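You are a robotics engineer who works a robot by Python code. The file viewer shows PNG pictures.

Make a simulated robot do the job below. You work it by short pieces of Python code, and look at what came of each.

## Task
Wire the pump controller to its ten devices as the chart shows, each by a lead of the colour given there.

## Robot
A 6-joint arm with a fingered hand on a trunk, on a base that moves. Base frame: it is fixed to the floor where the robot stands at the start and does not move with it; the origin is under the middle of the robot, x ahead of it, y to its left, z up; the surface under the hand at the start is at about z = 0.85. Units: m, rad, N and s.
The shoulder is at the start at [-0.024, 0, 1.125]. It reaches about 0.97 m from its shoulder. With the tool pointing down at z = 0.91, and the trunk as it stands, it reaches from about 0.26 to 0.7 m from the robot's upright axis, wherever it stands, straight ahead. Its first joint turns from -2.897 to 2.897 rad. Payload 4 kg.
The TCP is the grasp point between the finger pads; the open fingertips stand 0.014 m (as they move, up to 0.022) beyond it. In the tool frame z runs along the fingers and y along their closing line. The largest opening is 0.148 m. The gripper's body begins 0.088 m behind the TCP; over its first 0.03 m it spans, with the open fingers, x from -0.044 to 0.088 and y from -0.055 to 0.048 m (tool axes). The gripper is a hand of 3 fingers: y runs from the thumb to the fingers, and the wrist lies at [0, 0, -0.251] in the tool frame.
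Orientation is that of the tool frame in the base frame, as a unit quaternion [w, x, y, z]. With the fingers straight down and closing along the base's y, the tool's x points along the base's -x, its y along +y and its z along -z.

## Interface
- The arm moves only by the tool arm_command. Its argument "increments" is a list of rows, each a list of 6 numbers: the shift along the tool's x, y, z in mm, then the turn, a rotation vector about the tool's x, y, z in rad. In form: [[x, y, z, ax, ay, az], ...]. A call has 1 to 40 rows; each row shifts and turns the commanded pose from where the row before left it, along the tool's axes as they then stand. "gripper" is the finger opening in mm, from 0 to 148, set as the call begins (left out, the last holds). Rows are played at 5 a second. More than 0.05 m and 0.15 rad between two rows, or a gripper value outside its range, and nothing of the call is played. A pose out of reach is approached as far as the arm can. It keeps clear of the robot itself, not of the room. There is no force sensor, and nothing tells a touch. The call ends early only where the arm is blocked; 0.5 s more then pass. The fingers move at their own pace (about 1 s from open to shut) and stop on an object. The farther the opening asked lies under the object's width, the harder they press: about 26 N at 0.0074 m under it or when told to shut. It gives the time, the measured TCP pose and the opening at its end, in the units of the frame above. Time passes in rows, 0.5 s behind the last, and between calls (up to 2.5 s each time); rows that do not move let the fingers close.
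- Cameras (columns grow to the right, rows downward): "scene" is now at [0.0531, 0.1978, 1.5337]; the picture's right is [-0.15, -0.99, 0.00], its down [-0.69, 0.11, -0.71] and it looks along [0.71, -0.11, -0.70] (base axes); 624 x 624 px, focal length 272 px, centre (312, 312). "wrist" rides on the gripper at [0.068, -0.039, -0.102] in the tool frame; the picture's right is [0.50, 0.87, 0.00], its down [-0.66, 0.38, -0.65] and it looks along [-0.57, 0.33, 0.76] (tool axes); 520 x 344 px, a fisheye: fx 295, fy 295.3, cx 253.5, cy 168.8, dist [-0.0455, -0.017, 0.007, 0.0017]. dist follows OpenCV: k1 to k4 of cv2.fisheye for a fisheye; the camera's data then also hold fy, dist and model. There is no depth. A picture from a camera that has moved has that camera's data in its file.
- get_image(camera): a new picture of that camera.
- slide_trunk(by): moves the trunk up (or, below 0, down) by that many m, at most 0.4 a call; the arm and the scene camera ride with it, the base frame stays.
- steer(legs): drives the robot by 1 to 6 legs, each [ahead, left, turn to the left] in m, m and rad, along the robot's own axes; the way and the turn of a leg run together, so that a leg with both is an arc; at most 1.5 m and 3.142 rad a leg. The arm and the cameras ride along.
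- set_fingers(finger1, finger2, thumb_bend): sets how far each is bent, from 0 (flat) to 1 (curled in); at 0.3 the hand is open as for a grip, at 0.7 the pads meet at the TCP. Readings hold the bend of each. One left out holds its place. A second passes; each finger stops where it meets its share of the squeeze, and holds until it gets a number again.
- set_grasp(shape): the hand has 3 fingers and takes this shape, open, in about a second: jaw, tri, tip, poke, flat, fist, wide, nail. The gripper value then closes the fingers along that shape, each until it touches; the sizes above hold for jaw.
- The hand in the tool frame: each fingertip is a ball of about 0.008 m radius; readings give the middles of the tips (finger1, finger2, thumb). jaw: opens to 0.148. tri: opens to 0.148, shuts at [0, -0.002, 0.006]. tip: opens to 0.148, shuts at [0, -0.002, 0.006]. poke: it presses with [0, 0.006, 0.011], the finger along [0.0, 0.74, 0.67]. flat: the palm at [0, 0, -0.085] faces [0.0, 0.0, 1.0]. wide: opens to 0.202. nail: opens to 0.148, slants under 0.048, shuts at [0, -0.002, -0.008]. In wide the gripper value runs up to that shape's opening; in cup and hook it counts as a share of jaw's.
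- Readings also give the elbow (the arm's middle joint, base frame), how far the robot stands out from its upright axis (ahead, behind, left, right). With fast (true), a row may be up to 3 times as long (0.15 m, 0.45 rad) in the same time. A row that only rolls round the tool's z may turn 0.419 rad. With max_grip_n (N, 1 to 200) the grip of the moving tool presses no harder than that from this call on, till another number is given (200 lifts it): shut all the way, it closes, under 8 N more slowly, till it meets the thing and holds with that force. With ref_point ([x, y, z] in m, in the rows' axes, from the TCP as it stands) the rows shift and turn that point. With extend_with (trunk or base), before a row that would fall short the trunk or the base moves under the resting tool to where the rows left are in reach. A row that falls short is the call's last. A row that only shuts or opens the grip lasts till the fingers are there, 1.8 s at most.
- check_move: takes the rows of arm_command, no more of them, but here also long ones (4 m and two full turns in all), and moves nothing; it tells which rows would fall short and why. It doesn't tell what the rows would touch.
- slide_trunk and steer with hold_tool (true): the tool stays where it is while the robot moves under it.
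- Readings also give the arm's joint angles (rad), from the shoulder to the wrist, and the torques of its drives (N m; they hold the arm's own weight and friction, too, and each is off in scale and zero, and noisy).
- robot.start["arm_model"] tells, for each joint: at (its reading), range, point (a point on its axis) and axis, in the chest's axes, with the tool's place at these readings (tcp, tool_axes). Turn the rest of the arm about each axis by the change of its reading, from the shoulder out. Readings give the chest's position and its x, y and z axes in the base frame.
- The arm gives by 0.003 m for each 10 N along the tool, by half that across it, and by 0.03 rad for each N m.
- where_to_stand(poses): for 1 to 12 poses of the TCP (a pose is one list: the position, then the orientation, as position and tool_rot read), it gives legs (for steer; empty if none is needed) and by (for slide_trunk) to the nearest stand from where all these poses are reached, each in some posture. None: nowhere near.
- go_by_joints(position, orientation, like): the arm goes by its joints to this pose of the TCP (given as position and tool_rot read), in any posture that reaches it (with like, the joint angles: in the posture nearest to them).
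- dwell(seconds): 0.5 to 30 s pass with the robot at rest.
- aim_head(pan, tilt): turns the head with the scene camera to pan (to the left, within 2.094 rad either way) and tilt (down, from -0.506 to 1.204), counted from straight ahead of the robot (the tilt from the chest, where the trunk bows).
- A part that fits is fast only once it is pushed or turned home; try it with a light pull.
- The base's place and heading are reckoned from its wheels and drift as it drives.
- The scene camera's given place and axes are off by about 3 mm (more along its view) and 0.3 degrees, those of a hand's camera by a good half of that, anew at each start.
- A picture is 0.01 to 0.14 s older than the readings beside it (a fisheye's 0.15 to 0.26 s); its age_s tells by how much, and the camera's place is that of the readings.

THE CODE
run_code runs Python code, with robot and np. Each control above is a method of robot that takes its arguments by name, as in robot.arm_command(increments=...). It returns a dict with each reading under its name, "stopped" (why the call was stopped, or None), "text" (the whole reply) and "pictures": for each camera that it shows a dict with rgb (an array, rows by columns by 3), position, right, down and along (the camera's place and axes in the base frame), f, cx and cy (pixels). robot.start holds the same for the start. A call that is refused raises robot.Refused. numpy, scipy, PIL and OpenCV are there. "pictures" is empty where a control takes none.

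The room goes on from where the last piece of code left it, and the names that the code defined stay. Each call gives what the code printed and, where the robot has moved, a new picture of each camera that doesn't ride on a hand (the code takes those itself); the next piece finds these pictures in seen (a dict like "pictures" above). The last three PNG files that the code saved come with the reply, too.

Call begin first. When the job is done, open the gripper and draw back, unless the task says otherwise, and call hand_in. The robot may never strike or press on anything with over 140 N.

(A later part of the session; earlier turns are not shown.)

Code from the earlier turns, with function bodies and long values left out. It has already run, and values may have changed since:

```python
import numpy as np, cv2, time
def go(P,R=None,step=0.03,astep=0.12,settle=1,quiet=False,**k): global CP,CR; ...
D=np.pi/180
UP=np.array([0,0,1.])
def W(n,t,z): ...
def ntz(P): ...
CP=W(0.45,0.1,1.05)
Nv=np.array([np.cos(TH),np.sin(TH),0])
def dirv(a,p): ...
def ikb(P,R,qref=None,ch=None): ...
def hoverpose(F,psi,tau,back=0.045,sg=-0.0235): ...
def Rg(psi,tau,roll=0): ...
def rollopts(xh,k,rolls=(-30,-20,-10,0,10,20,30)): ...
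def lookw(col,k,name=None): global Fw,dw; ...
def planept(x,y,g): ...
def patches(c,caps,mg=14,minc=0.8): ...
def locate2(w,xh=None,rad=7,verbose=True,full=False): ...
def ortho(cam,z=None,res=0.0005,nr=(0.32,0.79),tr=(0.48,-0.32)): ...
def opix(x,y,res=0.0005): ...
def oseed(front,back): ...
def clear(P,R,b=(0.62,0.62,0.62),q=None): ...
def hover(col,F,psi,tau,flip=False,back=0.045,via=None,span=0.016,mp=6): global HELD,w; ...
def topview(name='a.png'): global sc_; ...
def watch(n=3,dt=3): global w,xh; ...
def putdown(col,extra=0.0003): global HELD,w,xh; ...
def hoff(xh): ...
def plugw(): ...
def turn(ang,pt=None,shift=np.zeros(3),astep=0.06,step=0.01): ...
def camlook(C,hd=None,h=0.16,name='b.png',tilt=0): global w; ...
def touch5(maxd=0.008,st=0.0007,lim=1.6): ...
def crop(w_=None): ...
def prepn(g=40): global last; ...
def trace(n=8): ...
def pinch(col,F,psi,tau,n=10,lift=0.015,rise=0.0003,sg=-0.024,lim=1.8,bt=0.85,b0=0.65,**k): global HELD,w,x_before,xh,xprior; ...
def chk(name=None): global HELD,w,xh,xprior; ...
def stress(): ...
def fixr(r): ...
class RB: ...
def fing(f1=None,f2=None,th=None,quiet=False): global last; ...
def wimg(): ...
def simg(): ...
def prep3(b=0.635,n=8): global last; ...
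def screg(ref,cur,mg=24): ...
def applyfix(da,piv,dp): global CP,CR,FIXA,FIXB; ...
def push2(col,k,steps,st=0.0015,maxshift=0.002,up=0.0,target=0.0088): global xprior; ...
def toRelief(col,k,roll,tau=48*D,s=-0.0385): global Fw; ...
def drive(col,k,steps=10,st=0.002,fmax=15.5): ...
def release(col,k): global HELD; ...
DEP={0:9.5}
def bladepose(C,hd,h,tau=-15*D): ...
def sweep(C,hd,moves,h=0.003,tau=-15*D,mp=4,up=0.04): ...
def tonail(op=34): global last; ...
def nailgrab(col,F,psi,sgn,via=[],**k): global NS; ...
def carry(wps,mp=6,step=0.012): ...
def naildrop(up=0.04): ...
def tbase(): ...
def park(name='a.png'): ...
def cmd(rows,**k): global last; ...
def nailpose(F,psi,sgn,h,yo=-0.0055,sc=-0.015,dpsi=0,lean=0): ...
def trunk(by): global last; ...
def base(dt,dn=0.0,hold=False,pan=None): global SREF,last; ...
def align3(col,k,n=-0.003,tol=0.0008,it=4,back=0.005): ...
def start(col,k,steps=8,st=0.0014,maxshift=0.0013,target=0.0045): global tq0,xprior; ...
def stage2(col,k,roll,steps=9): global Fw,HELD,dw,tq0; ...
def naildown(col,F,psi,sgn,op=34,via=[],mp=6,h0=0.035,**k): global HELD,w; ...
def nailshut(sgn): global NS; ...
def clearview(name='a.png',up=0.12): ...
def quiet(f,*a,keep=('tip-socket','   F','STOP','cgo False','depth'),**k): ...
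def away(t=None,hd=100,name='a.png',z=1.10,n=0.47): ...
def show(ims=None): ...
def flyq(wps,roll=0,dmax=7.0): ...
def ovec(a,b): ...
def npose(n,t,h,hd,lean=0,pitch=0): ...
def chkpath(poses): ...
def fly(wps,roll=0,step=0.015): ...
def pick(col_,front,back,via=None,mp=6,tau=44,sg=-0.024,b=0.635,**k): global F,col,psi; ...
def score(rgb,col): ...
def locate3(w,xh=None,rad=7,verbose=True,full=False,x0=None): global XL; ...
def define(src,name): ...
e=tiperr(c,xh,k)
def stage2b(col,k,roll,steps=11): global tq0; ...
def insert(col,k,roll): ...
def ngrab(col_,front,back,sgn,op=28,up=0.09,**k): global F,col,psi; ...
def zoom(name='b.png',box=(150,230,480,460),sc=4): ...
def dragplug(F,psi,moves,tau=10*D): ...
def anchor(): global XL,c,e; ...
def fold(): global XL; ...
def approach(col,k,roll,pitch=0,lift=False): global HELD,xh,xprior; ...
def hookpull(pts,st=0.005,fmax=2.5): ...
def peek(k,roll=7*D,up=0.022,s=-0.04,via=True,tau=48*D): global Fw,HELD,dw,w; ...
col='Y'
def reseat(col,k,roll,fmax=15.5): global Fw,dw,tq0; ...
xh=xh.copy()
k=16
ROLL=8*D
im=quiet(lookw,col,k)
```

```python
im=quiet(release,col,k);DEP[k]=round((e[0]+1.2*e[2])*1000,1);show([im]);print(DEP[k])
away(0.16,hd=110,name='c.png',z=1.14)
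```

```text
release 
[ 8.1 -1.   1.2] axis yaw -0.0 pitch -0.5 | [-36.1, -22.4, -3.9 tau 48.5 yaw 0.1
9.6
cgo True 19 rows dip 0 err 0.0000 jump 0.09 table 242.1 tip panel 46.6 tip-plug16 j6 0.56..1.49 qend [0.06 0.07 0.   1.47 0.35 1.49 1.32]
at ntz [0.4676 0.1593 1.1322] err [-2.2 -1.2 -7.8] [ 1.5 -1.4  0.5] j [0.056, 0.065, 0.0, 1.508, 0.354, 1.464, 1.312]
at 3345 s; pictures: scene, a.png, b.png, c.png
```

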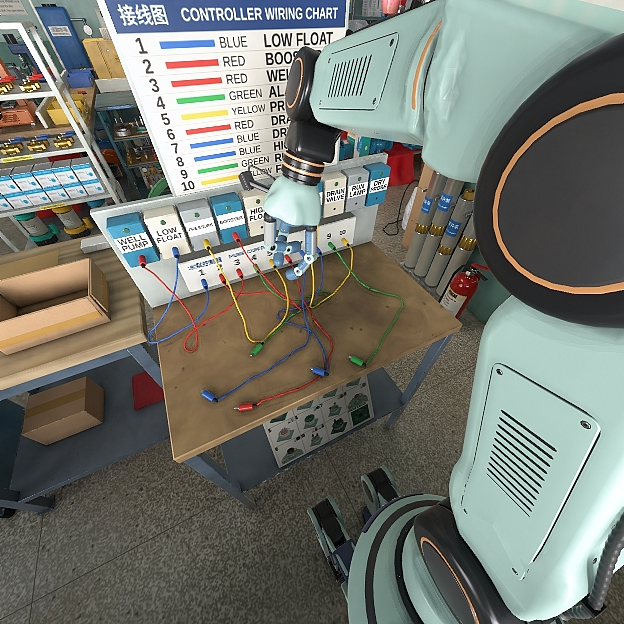

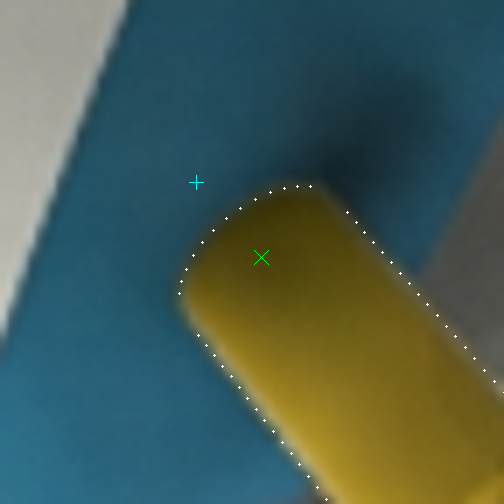

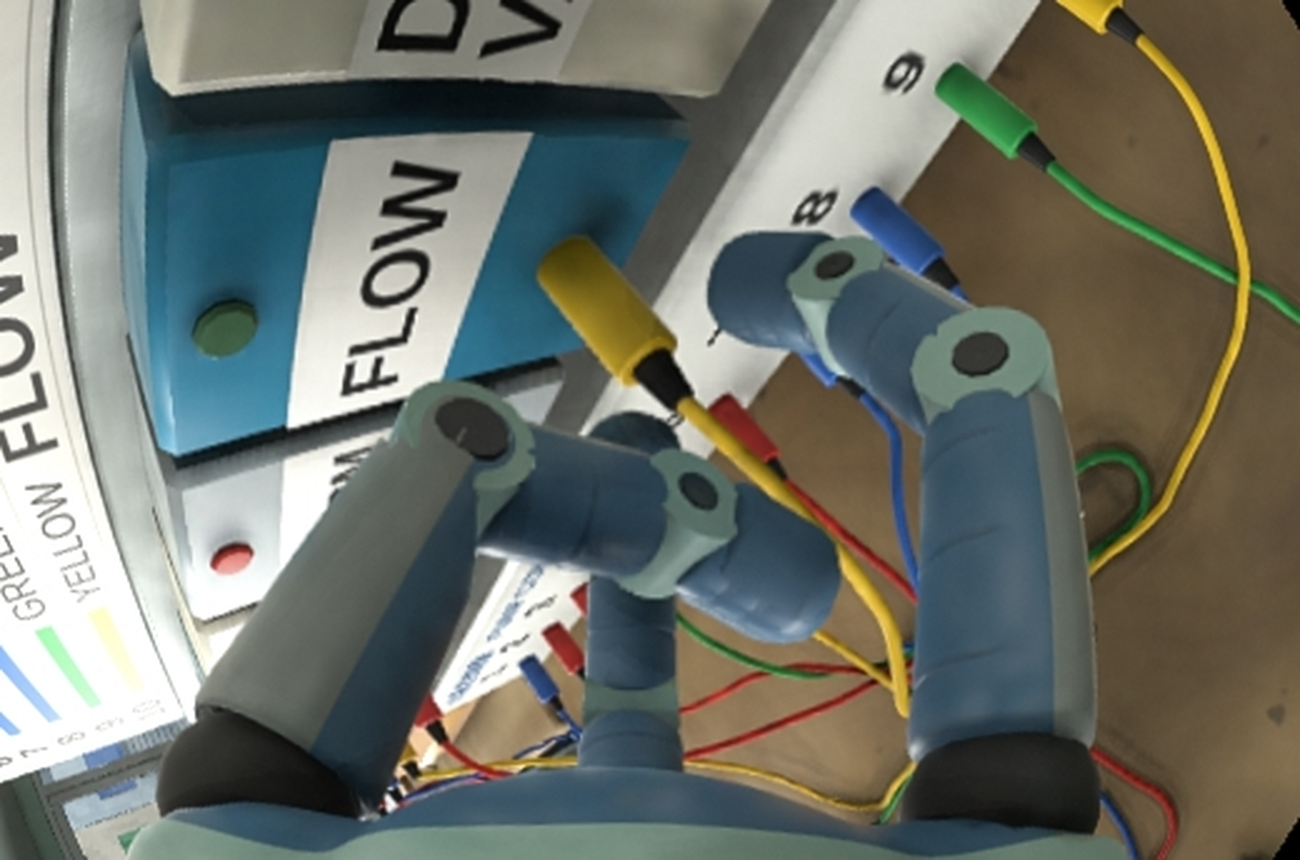

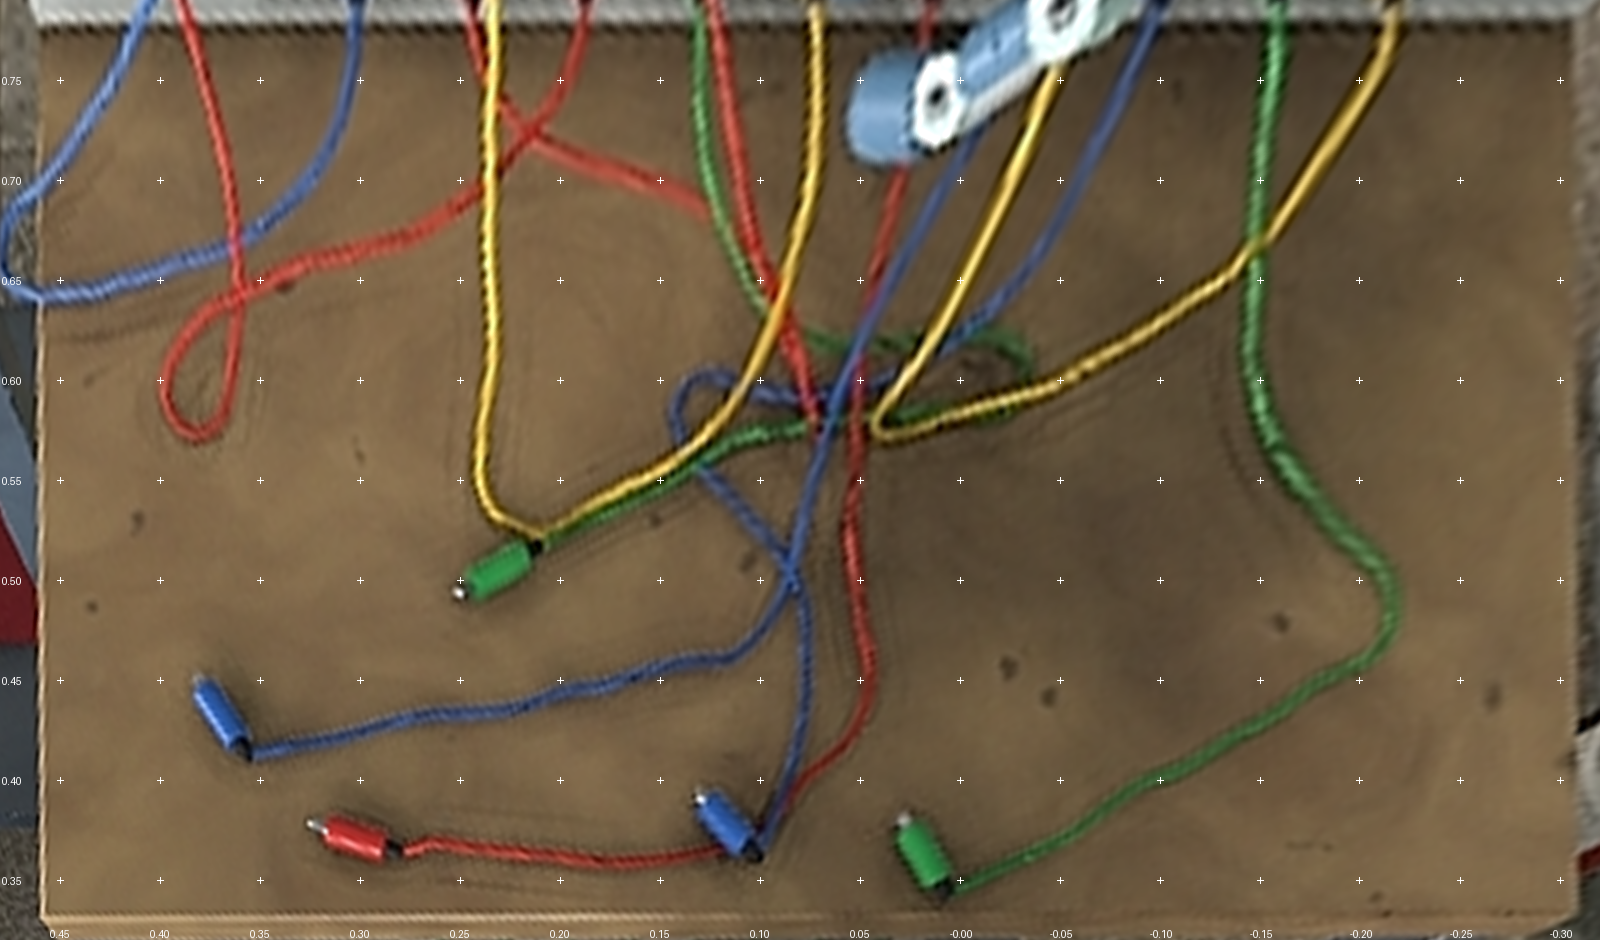

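```python
F,psi=oseed((909,830),(937,880));print(ntz(F),psi/D)
for tau in (45,40):
    P,R=hoverpose(F,psi,tau*D);q,er=ikb(P,R);print(np.round(q,2),er)
    chkpath([(W(0.45,0.0,1.0),Rg(50*D,35*D)),(P,R),(P-0.03*UP+0.02*dirv(psi,0),R)])
```

```text
[0.3756 0.0258 0.856 ] 40.73580553512728
[0.83 0.12 0.   2.56 1.52 0.89 0.46] 1.074399428795741e-06
every row is in reach
fingertips at the last pose, as now bent (base frame): [[0.366, 0.047, 0.851], [0.339, 0.079, 0.851], [0.32, 0.036, 0.871]]
[0.76 0.07 0.   2.54 1.45 0.79 0.6 ] 6.629089908614062e-08
every row is in reach
fingertips at the last pose, as now bent (base frame): [[0.368, 0.048, 0.853], [0.341, 0.081, 0.853], [0.324, 0.039, 0.877]]
at 3345 s; pictures: scene
```

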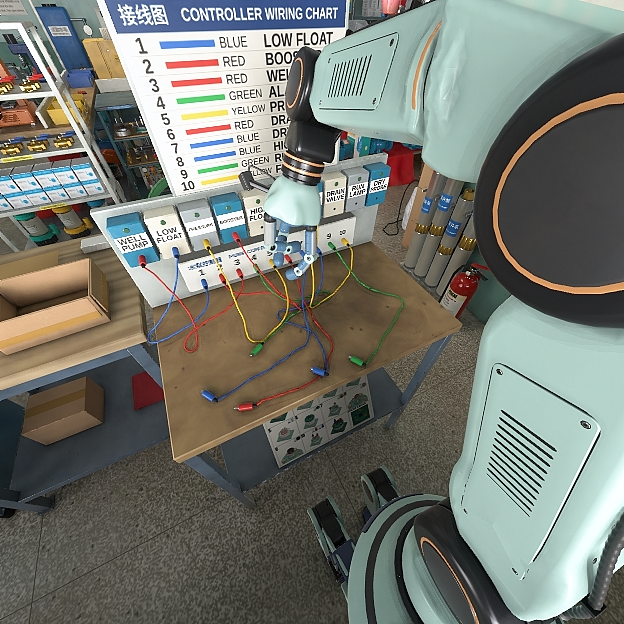

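```python
pick('G',(F,psi),None,via=[(W(0.45,0.0,1.0),Rg(50*D,35*D))],tau=46,sg=-0.0245)
```

```text
[0.3756 0.0258 0.856 ] 40.73580553512728
cgo False 19 rows dip 0 err 0.0005 jump 0.11 table 30.5 tip panel 171.9 cam j6 0.83..1.41 qend [0.84 0.14 0.   2.57 1.53 0.91 0.43]

Traceback (most recent call last):
  File "code236", line 5, in pick
    F,psi=quiet(hover,col,F,psi,tau*D,via=via,mp=mp,keep=('cgo','coarse','fit'),**k)
          ~~~~~^^^^^^^^^^^^^^^^^^^^^^^^^^^^^^^^^^^^^^^^^^^^^^^^^^^^^^^^^^^^^^^^^^^^^
  File "code209", line 5, in quiet
    with contextlib.redirect_stdout(buf): r=f(*a,**k)
                                            ~^^^^^^^^
  File "code135", line 6, in hover
    cgo(wps+[(P,R)],mt=6,mp=mp,settle=2,step=0.02,astep=0.1)
    ~~~^^^^^^^^^^^^^^^^^^^^^^^^^^^^^^^^^^^^^^^^^^^^^^^^^^^^^
  File "code30", line 42, in cgo
    if not ok: raise RuntimeError('plan rejected')
               ^^^^^^^^^^^^^^^^^^^^^^^^^^^^^^^^^^^
RuntimeError: plan rejected
at 3346 s; pictures: scene
```

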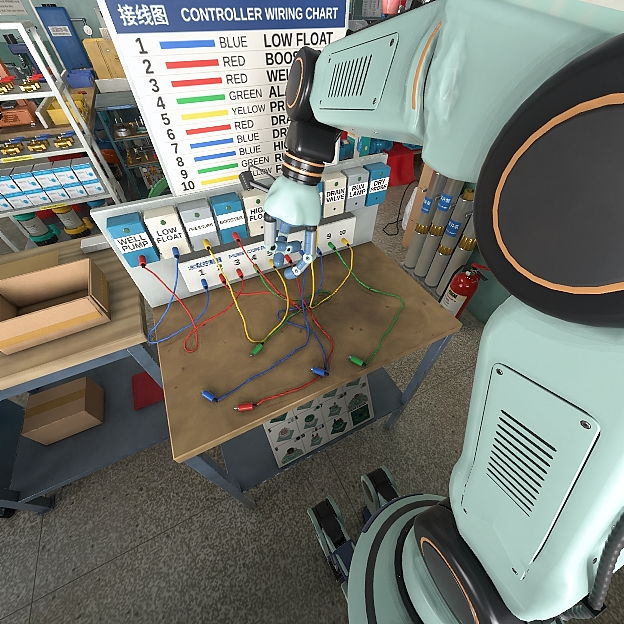

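```python
base(0.09)
topview('c.png')
pick('G',(F,psi),None,via=[(W(0.45,0.0,1.0),Rg(50*D,35*D))],tau=46,sg=-0.0245)
```

```text
[0.0008, 0.198, 0.171] [] None
resync [0.4068 0.3389 1.1323] [-0.3 -0.5 -0.9]
screg 105 panel 52 x [0.3 0.4 1.  0.9 0.1 1.2] res med 0.24
tbase 0.191 nbase -0.026
[0.3756 0.0258 0.856 ] 40.73580553512728
hover 
cgo True 23 rows dip 0 err 0.0000 jump 0.09 table 30.5 tip panel 174.5 cam j6 0.97..1.42 qend [1.02 0.28 0.   2.34 1.33 1.   0.52]
coarse 0.99 moved 4.0 mm
fit ntz [0.3764 0.0277 0.8546] psi 42.2 pitch 1.3 {0: (47, 0.12), 1: (13, -0.01), 3: (9, -0.01)}
pinch 
tips rel plug (along,left,up) f1,f2,th [[-22.7, -17.5, 14.2], [-22.0, 18.5, 14.5], [-67.1, 1.1, 33.0]]
tips rel plug (along,left,up) f1,f2,th [[-25.8, -18.8, 9.4], [-25.6, 17.3, 9.7], [-69.5, -0.4, 28.9]]
tips rel plug (along,left,up) f1,f2,th [[-24.5, -18.1, 5.3], [-24.3, 18.0, 5.6], [-67.4, -0.6, 24.0]]
touch after 6.5 mm [ 0.91  1.4  -0.81] z 0.8685
tips rel plug (along,left,up) f1,f2,th [[-23.8, -15.1, 3.5], [-23.8, 14.1, 3.5], [-70.5, -1.0, 18.4]]
depth 5.6 h0 3.1
[[12.8, 4.2, 5.4], [-11.8, 4.7, 4.8], [0.0, 26.4, -41.5]] [[-22.6, -13.6, 5.6], [-25.2, 10.9, 5.7], [-71.6, -4.5, 24.8]] tau 43.0 yaw 4.4
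at 3375 s; pictures: scene, c.png, b.png, a.png
```

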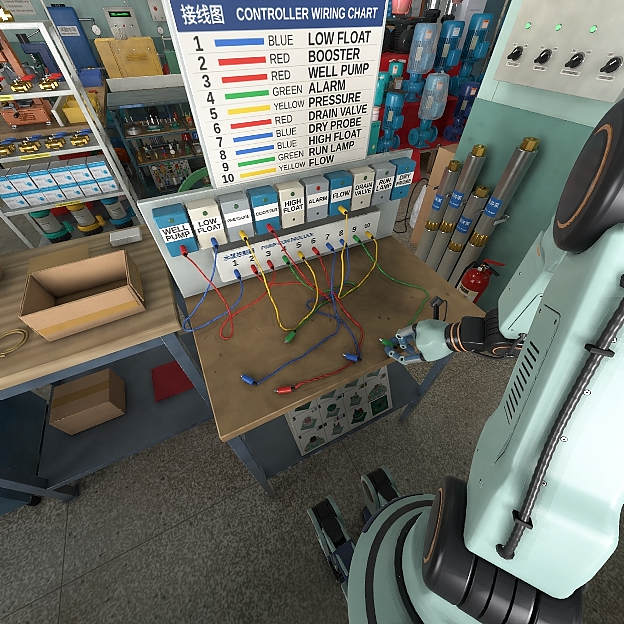

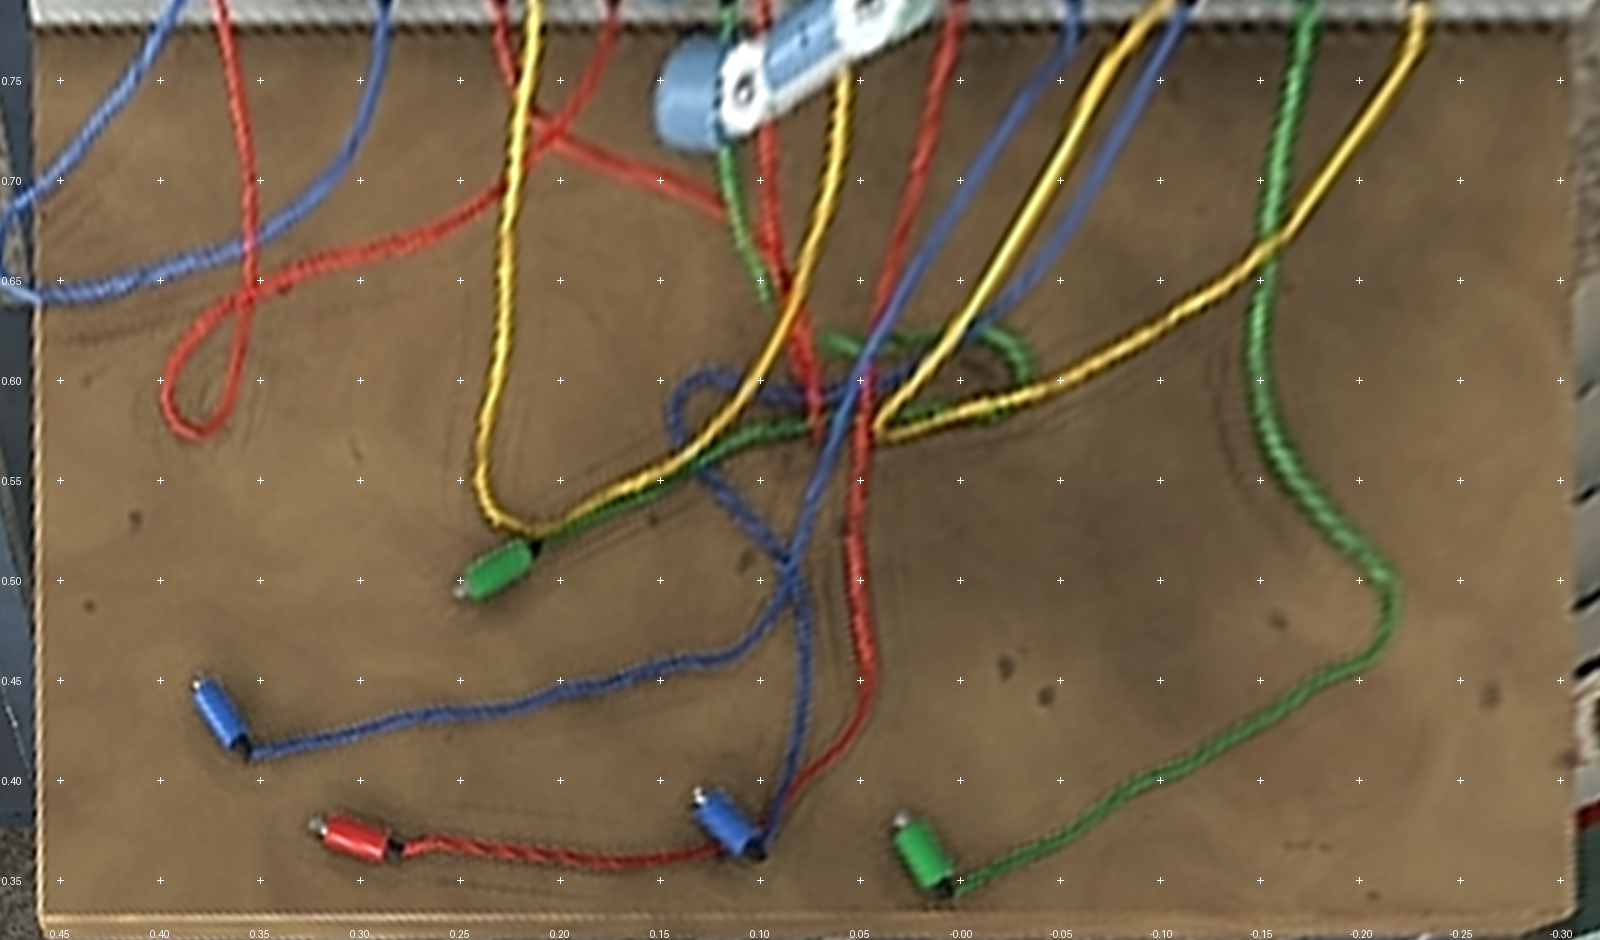

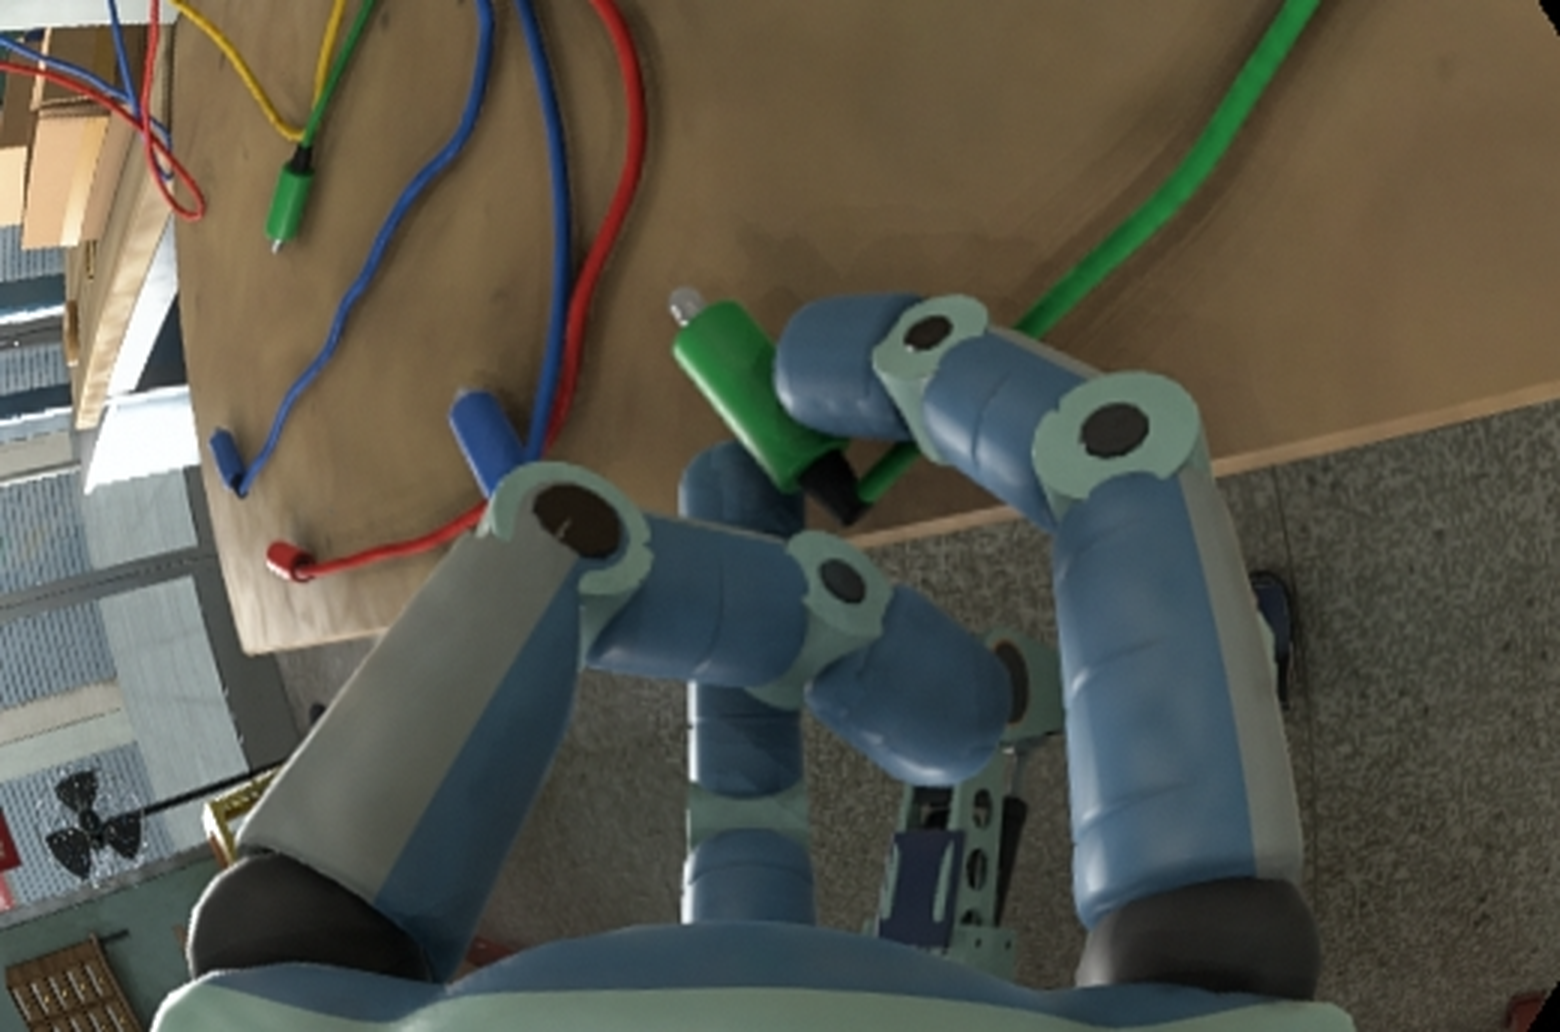

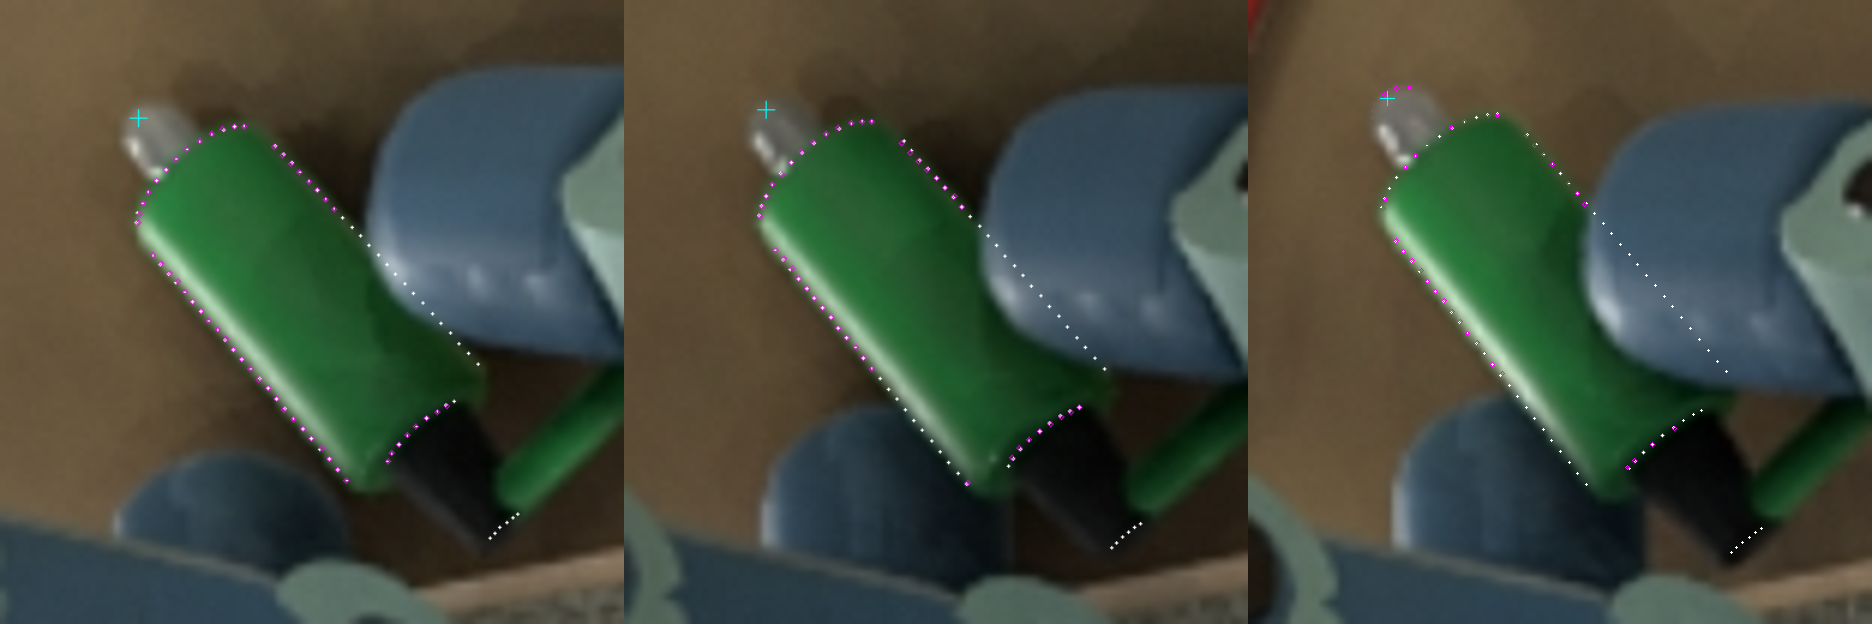

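```python
k=18
rollopts(xh,k,(-5,0,5,10))
ROLL=3*D
flyq([(0.41,0.03,0.90,40,3),(0.47,0.0,0.97,35,8),(0.51,-0.07,1.02,25,12)],roll=ROLL)
flyq([(0.55,-0.14,1.05,18,12),(0.62,-0.178,1.055,12,10)],roll=ROLL);show()
```

```text
18 -5: j5 0.67 j6 0.87/0.81 j7 2.14 e0.000
   0: j5 0.71 j6 0.96/0.90 j7 2.17 e0.000
   5: j5 0.76 j6 1.05/0.99 j7 2.22 e0.000
   10: j5 0.80 j6 1.15/1.07 j7 2.28 e0.000
fly 
   px [[235.5, 109.2], [265.5, 145.1]] tau 42.7 yaw 3.7 s -23.6 depth 5.2 corr 4.4 [[12.8, 4.2, 5.4], [-11.8, 4.7, 4.8]]
fly 
   px [[236.4, 110.4], [265.7, 146.1]] tau 46.5 yaw 1.8 s -22.4 depth 2.7 corr 3.8 [[12.8, 4.2, 5.4], [-11.8, 4.7, 4.8]]
at 3382 s; pictures: scene, b.png
```

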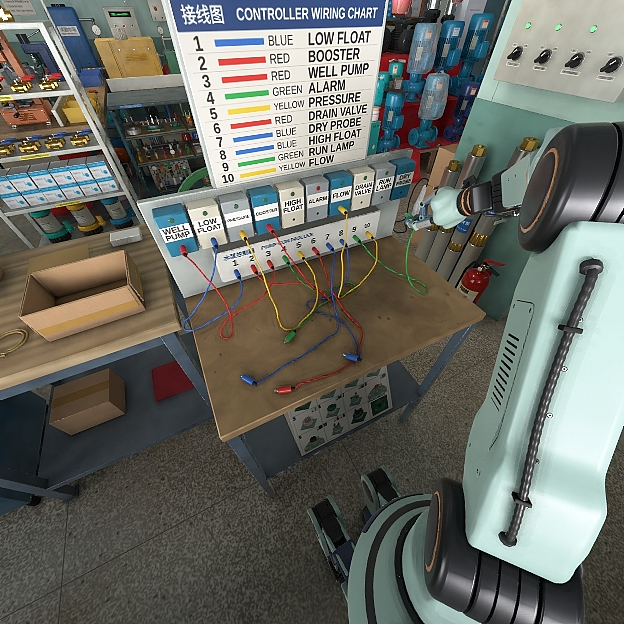

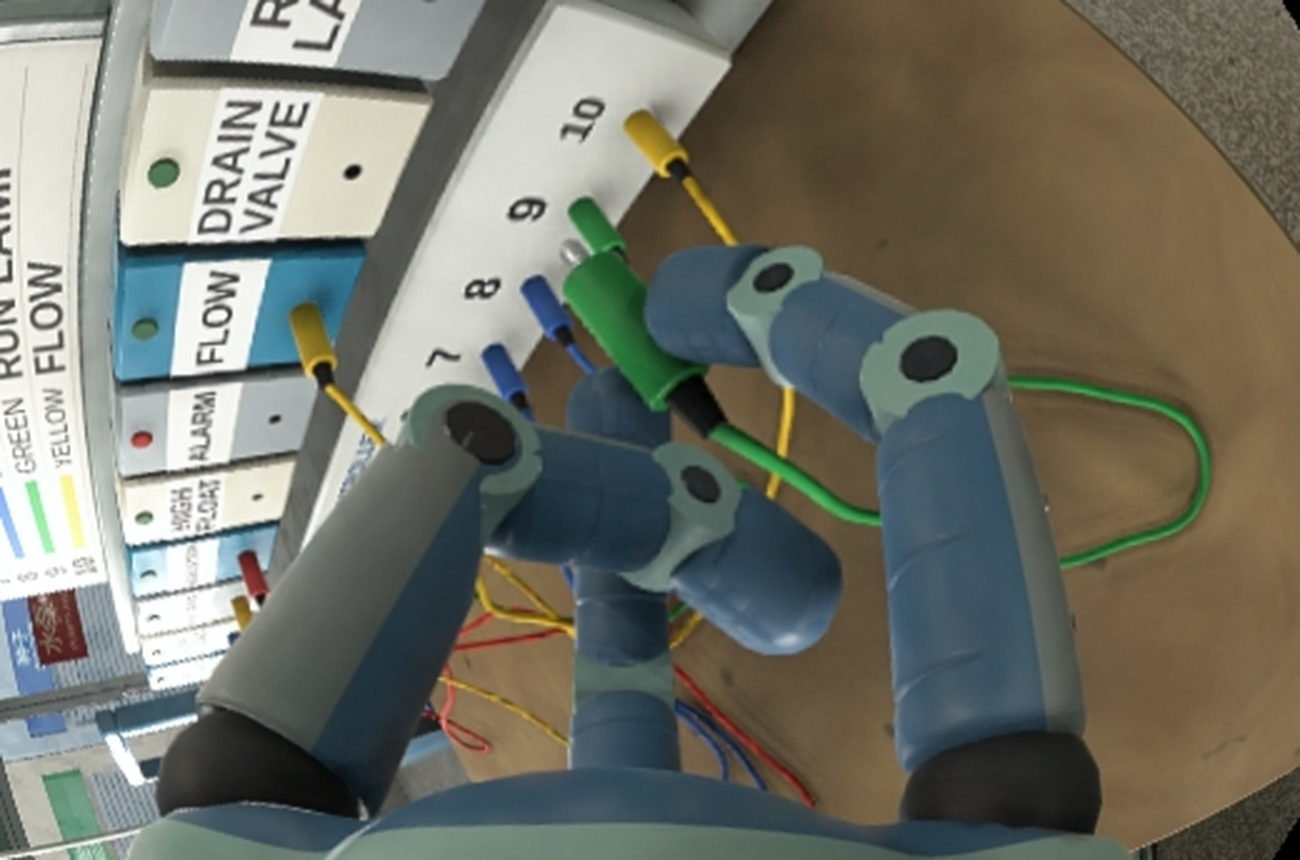

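```python
ROLL=5*D
flyq([(0.685,-0.1824,1.05,11.5,3)],roll=ROLL)
show(quiet(approach,col,k,ROLL))
```

```text
fly 
   px [[236.4, 110.8], [265.7, 146.2]] tau 46.7 yaw 1.5 s -22.4 depth 2.9 corr 3.7 [[12.8, 4.2, 5.4], [-11.8, 4.7, 4.8]]
approach 
[-27.7  -0.3   1.8] axis yaw -0.5 pitch 0.4 | [-21.6, -11.6, 2.7 tau 46.5 yaw 1.8
[-12.3   1.2  -0.2] axis yaw -0.7 pitch 2.1 | [-22.1, -12.2, 4.1 tau 44.2 yaw 2.2
at 3386 s; pictures: scene, a.png, b.png
```

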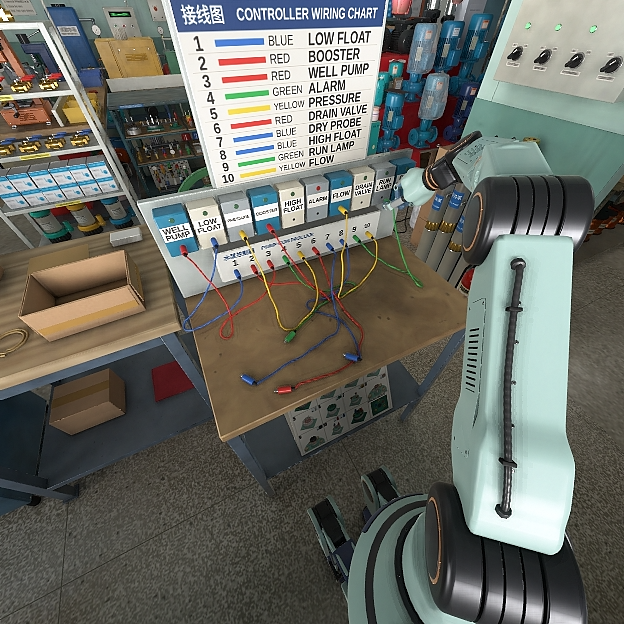

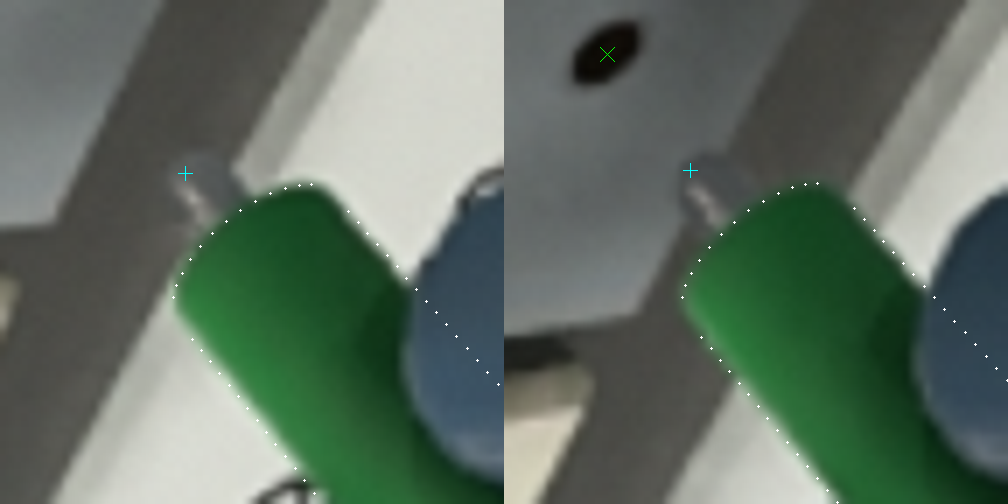

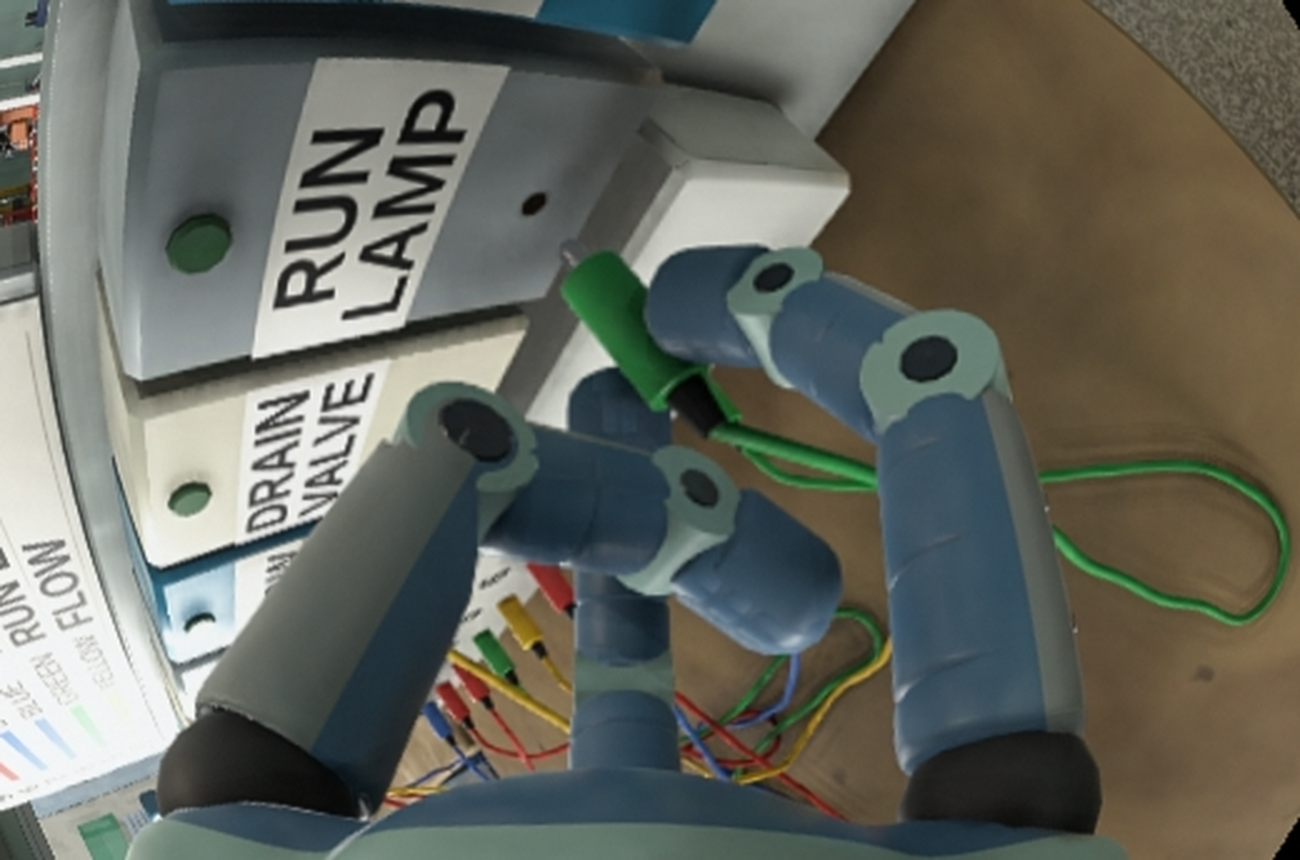

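```python
insert(col,k,ROLL)
away(0.24,hd=110,name='c.png',z=1.14)
```

```text
align3 
[-4.1 -1.2  1. ] axis yaw 1.2 pitch -0.5 | [-21.2, -10.6, 1.5 tau 47.1 yaw 0.7
[-3.6 -0.6  0.3] axis yaw 0.9 pitch -0.2 | [-21.3, -10.9, 1.9 tau 46.8 yaw 0.9
start 
[-1.9 -0.4  0.6] axis yaw 1.1 pitch -0.3 | [-21.3, -10.8, 1.7 tau 46.9 yaw 0.8   F [-0.3  0.  -0.1] s -21.8
[-1.2 -0.8  1.4] axis yaw 0.8 pitch 1.6 | [-21.4, -11.1, 2.1 tau 45.1 yaw 0.9   F [ 0.6 -0.3 -0.3] s -21.9
[-0.5 -0.6  1.2] axis yaw 1.2 pitch 2.3 | [-21.1, -10.9, 1.9 tau 44.4 yaw 0.5   F [ 1.6 -0.1 -0.5] s -21.6
[ 1.  -0.6  1.2] axis yaw -0.1 pitch 3.1 | [-22.1, -12.0, 2.0 tau 43.5 yaw 1.5   F [ 3.   0.2 -0.2] s -22.2
[ 1.7 -0.6  1.2] axis yaw -0.4 pitch 2.3 | [-21.7, -12.0, 2.3 tau 44.3 yaw 2.0   F [ 4.2 -0.  -0.1] s -21.8
[ 1.8 -0.7  1.3] axis yaw -0.6 pitch 2.4 | [-21.3, -12.0, 2.4 tau 44.1 yaw 2.1   F [ 5.  -0.2 -0.5] s -22.2
[ 2.5 -0.8  1.3] axis yaw -0.8 pitch 1.7 | [-22.7, -11.7, 1.5 tau 44.6 yaw 2.5   F [ 6.2 -0.2 -0.1] s -22.7
[ 3.3 -0.8  1.3] axis yaw -1.7 pitch 2.2 | [-21.7, -12.0, 2.4 tau 44.0 yaw 3.4   F [ 7.5 -0.2 -0.3] s -21.9
[ 3.1 -1.   1.3] axis yaw -1.4 pitch 1.4 | [-21.4, -10.6, 1.4 tau 44.9 yaw 3.2   F [ 7.   0.2 -0.2] s -21.3
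[ 3.5 -1.   1.2] axis yaw -2.4 pitch 2.4 | [-18.6, -11.0, 4.5 tau 43.9 yaw 4.0   F [ 5.   0.4 -0.9] s -18.6
stage2 
[ 3.7 -0.4  1.1] axis yaw -2.8 pitch 3.8 | [-26.2, -21.0, 0.9 tau 42.4 yaw 4.2
[ 4.2 -0.   0.5] axis yaw -3.4 pitch 4.0 | [-43.8, -20.4, -2.4 tau 43.7 yaw 3.2
[ 4.6 -0.   0.2] axis yaw -4.1 pitch 4.5 | [-42.0, -22.1, -3.2 tau 43.1 yaw 3.7
[ 5.1  0.5 -0.3] axis yaw -3.2 pitch 3.1 | [-36.8, -9.8, 0.8 tau 44.6 yaw 2.9
[ 5.7  0.6 -0.5] axis yaw -2.4 pitch 3.3 | [-36.0, -11.1, 1.5 tau 44.6 yaw 2.1   F [6.7 0.1 0.3]
[5.3 0.1 0.2] axis yaw -3.6 pitch 2.1 | [-35.4, -10.8, 0.9 tau 45.5 yaw 3.4   F [ 7.8 -0.3  0.8]
[ 6.1  0.6 -0.5] axis yaw 1.1 pitch 2.5 | [-36.9, -9.8, 0.7 tau 45.6 yaw -1.4   F [10.  -0.1  0.5]
[ 5.9  0.4 -0.1] axis yaw 2.3 pitch 1.6 | [-35.1, -10.3, -1.5 tau 46.6 yaw -2.5   F [11.5  0.2  1.2]
[ 9.2  0.7 -0.5] axis yaw 2.5 pitch -0.2 | [-35.3, -10.0, -2.2 tau 48.5 yaw -2.6   F [ 9.4 -0.1  0.5]
[ 9.6  0.7 -0.4] axis yaw 2.0 pitch -0.2 | [-34.7, -10.0, -1.9 tau 48.2 yaw -2.0   F [12.1 -0.6  0.8]
[ 9.9  0.9 -0.7] axis yaw 1.3 pitch 0.6 | [-35.6, -10.0, -1.4 tau 47.4 yaw -1.3   F [13.3 -0.5  0.5]
[ 9.5  0.3 -0.1] axis yaw 0.4 pitch 1.0 | [-34.3, -9.0, -1.9 tau 46.8 yaw -0.5   F [16.8 -0.4  0.6]
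release 
[ 9.5  0.3 -0.1] axis yaw 0.8 pitch 0.0 | [-37.9, -20.7, -6.3 tau 48.2 yaw -0.6
{0: 9.5, 1: 9.1, 11: 9.5, 3: 8.7, 2: 9.1, 10: 10.9, 4: 9.1, 13: 8.8, 12: 9.2, 7: 9.0, 5: 8.9, 6: 9.1, 8: 8.8, 9: 9.1, 16: 9.6, 18: 9.3}
cgo True 19 rows dip 0 err 0.0000 jump 0.06 table 233.2 tip panel 37.5 tip-plug18 j6 0.91..1.50 qend [0.09 0.07 0.   1.48 0.36 1.5  1.29]
at ntz [0.4715 0.2401 1.1402] err [1.5 0.4 0.2] [-4.3 -4.5  1. ] j [0.082, 0.073, 0.0, 1.471, 0.353, 1.499, 1.297]
at 3420 s; pictures: scene, a.png, b.png, c.png
```

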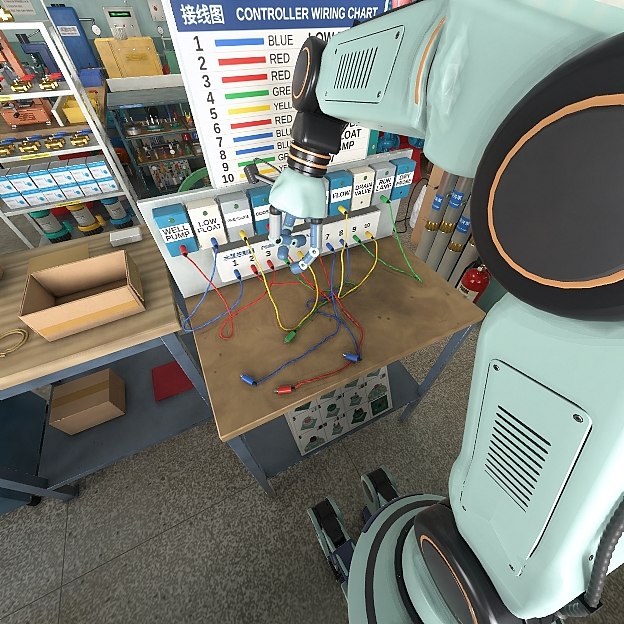

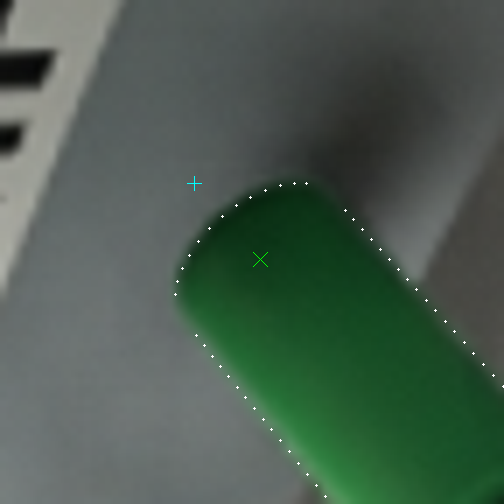

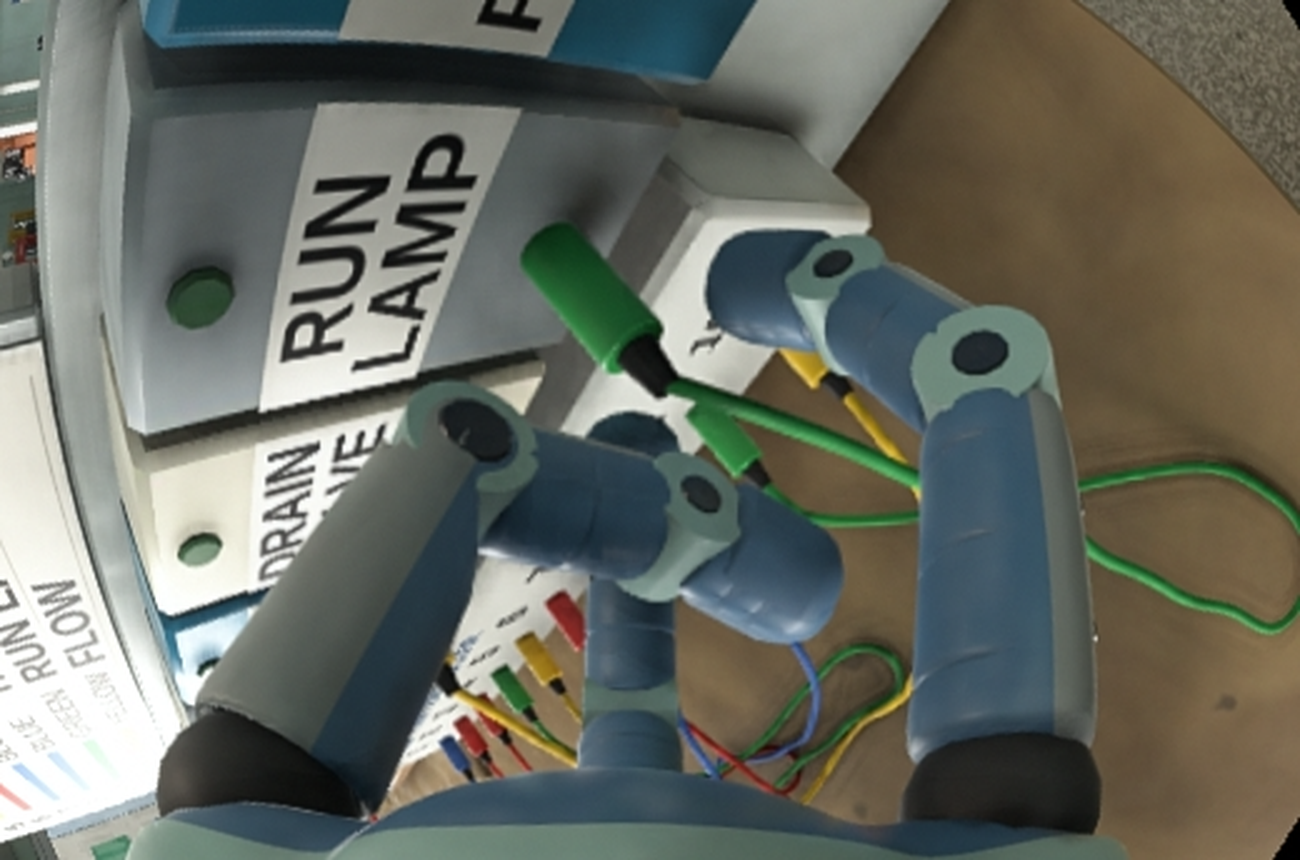

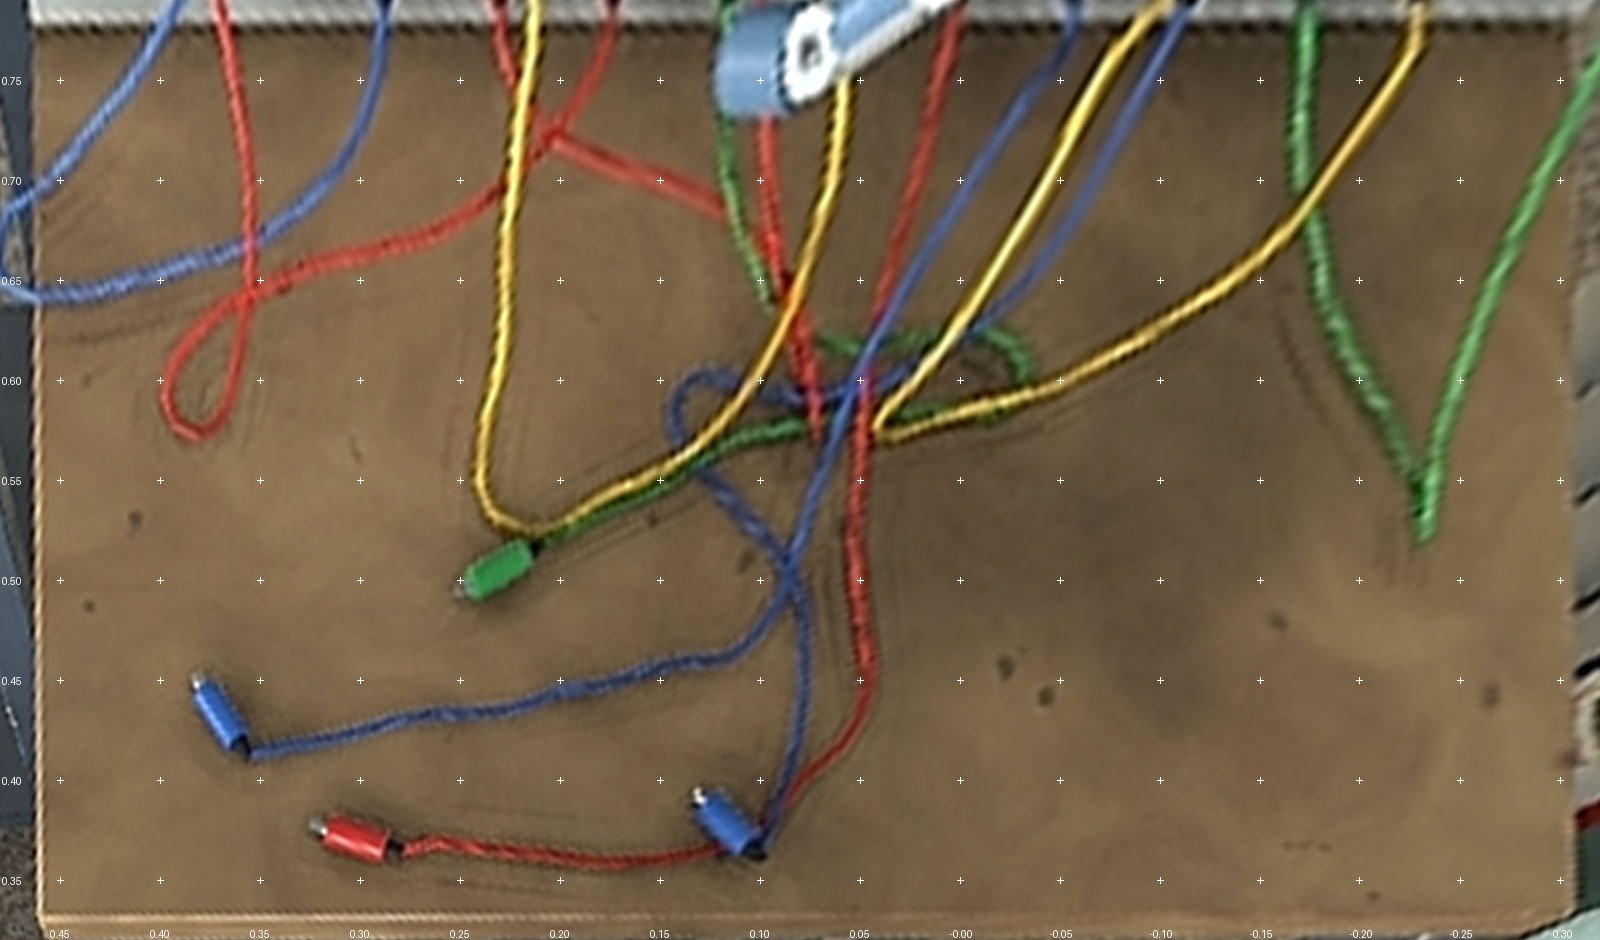

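```python
rollopts(xh,19,(-5,0,5))
tonail(28)
ngrab('B',(203,690),(235,740),+1,op=26,sc=-0.012)
```

```text
19 -5: j5 0.81 j6 0.82/0.78 j7 2.04 e0.000
   0: j5 0.82 j6 0.92/0.87 j7 2.11 e0.000
   5: j5 0.84 j6 1.02/0.96 j7 2.19 e0.000
[0.4451 0.3786 0.856 ] 44.10622226977298
naildown 
fit ntz [0.4448 0.3772 0.8557] psi 46.1 pitch 2.7 {0: (46, -0.03), 1: (6, 0.04), 2: (4, 0.26)}
fit ntz [0.4445 0.3763 0.8553] psi 46.0 pitch 2.5 {0: (33, 0.01), 1: (6, 0.02), 2: (5, 0.13)}
touch after 4.9 mm [ 2.07  0.4  -0.11] z 0.8504
   3438.6 [0.72, 0.74, 0.58] [[10.9, 9.2, -8.7], [-8.2, 7.3, -10.3], [0.0, -17.4, -8.3]] [-1.6, -17.4, 0.34, -6.1, 0.14, 0.0, 0.03]
gap 0.015
at 3439 s; pictures: scene, b.png, a.png
```

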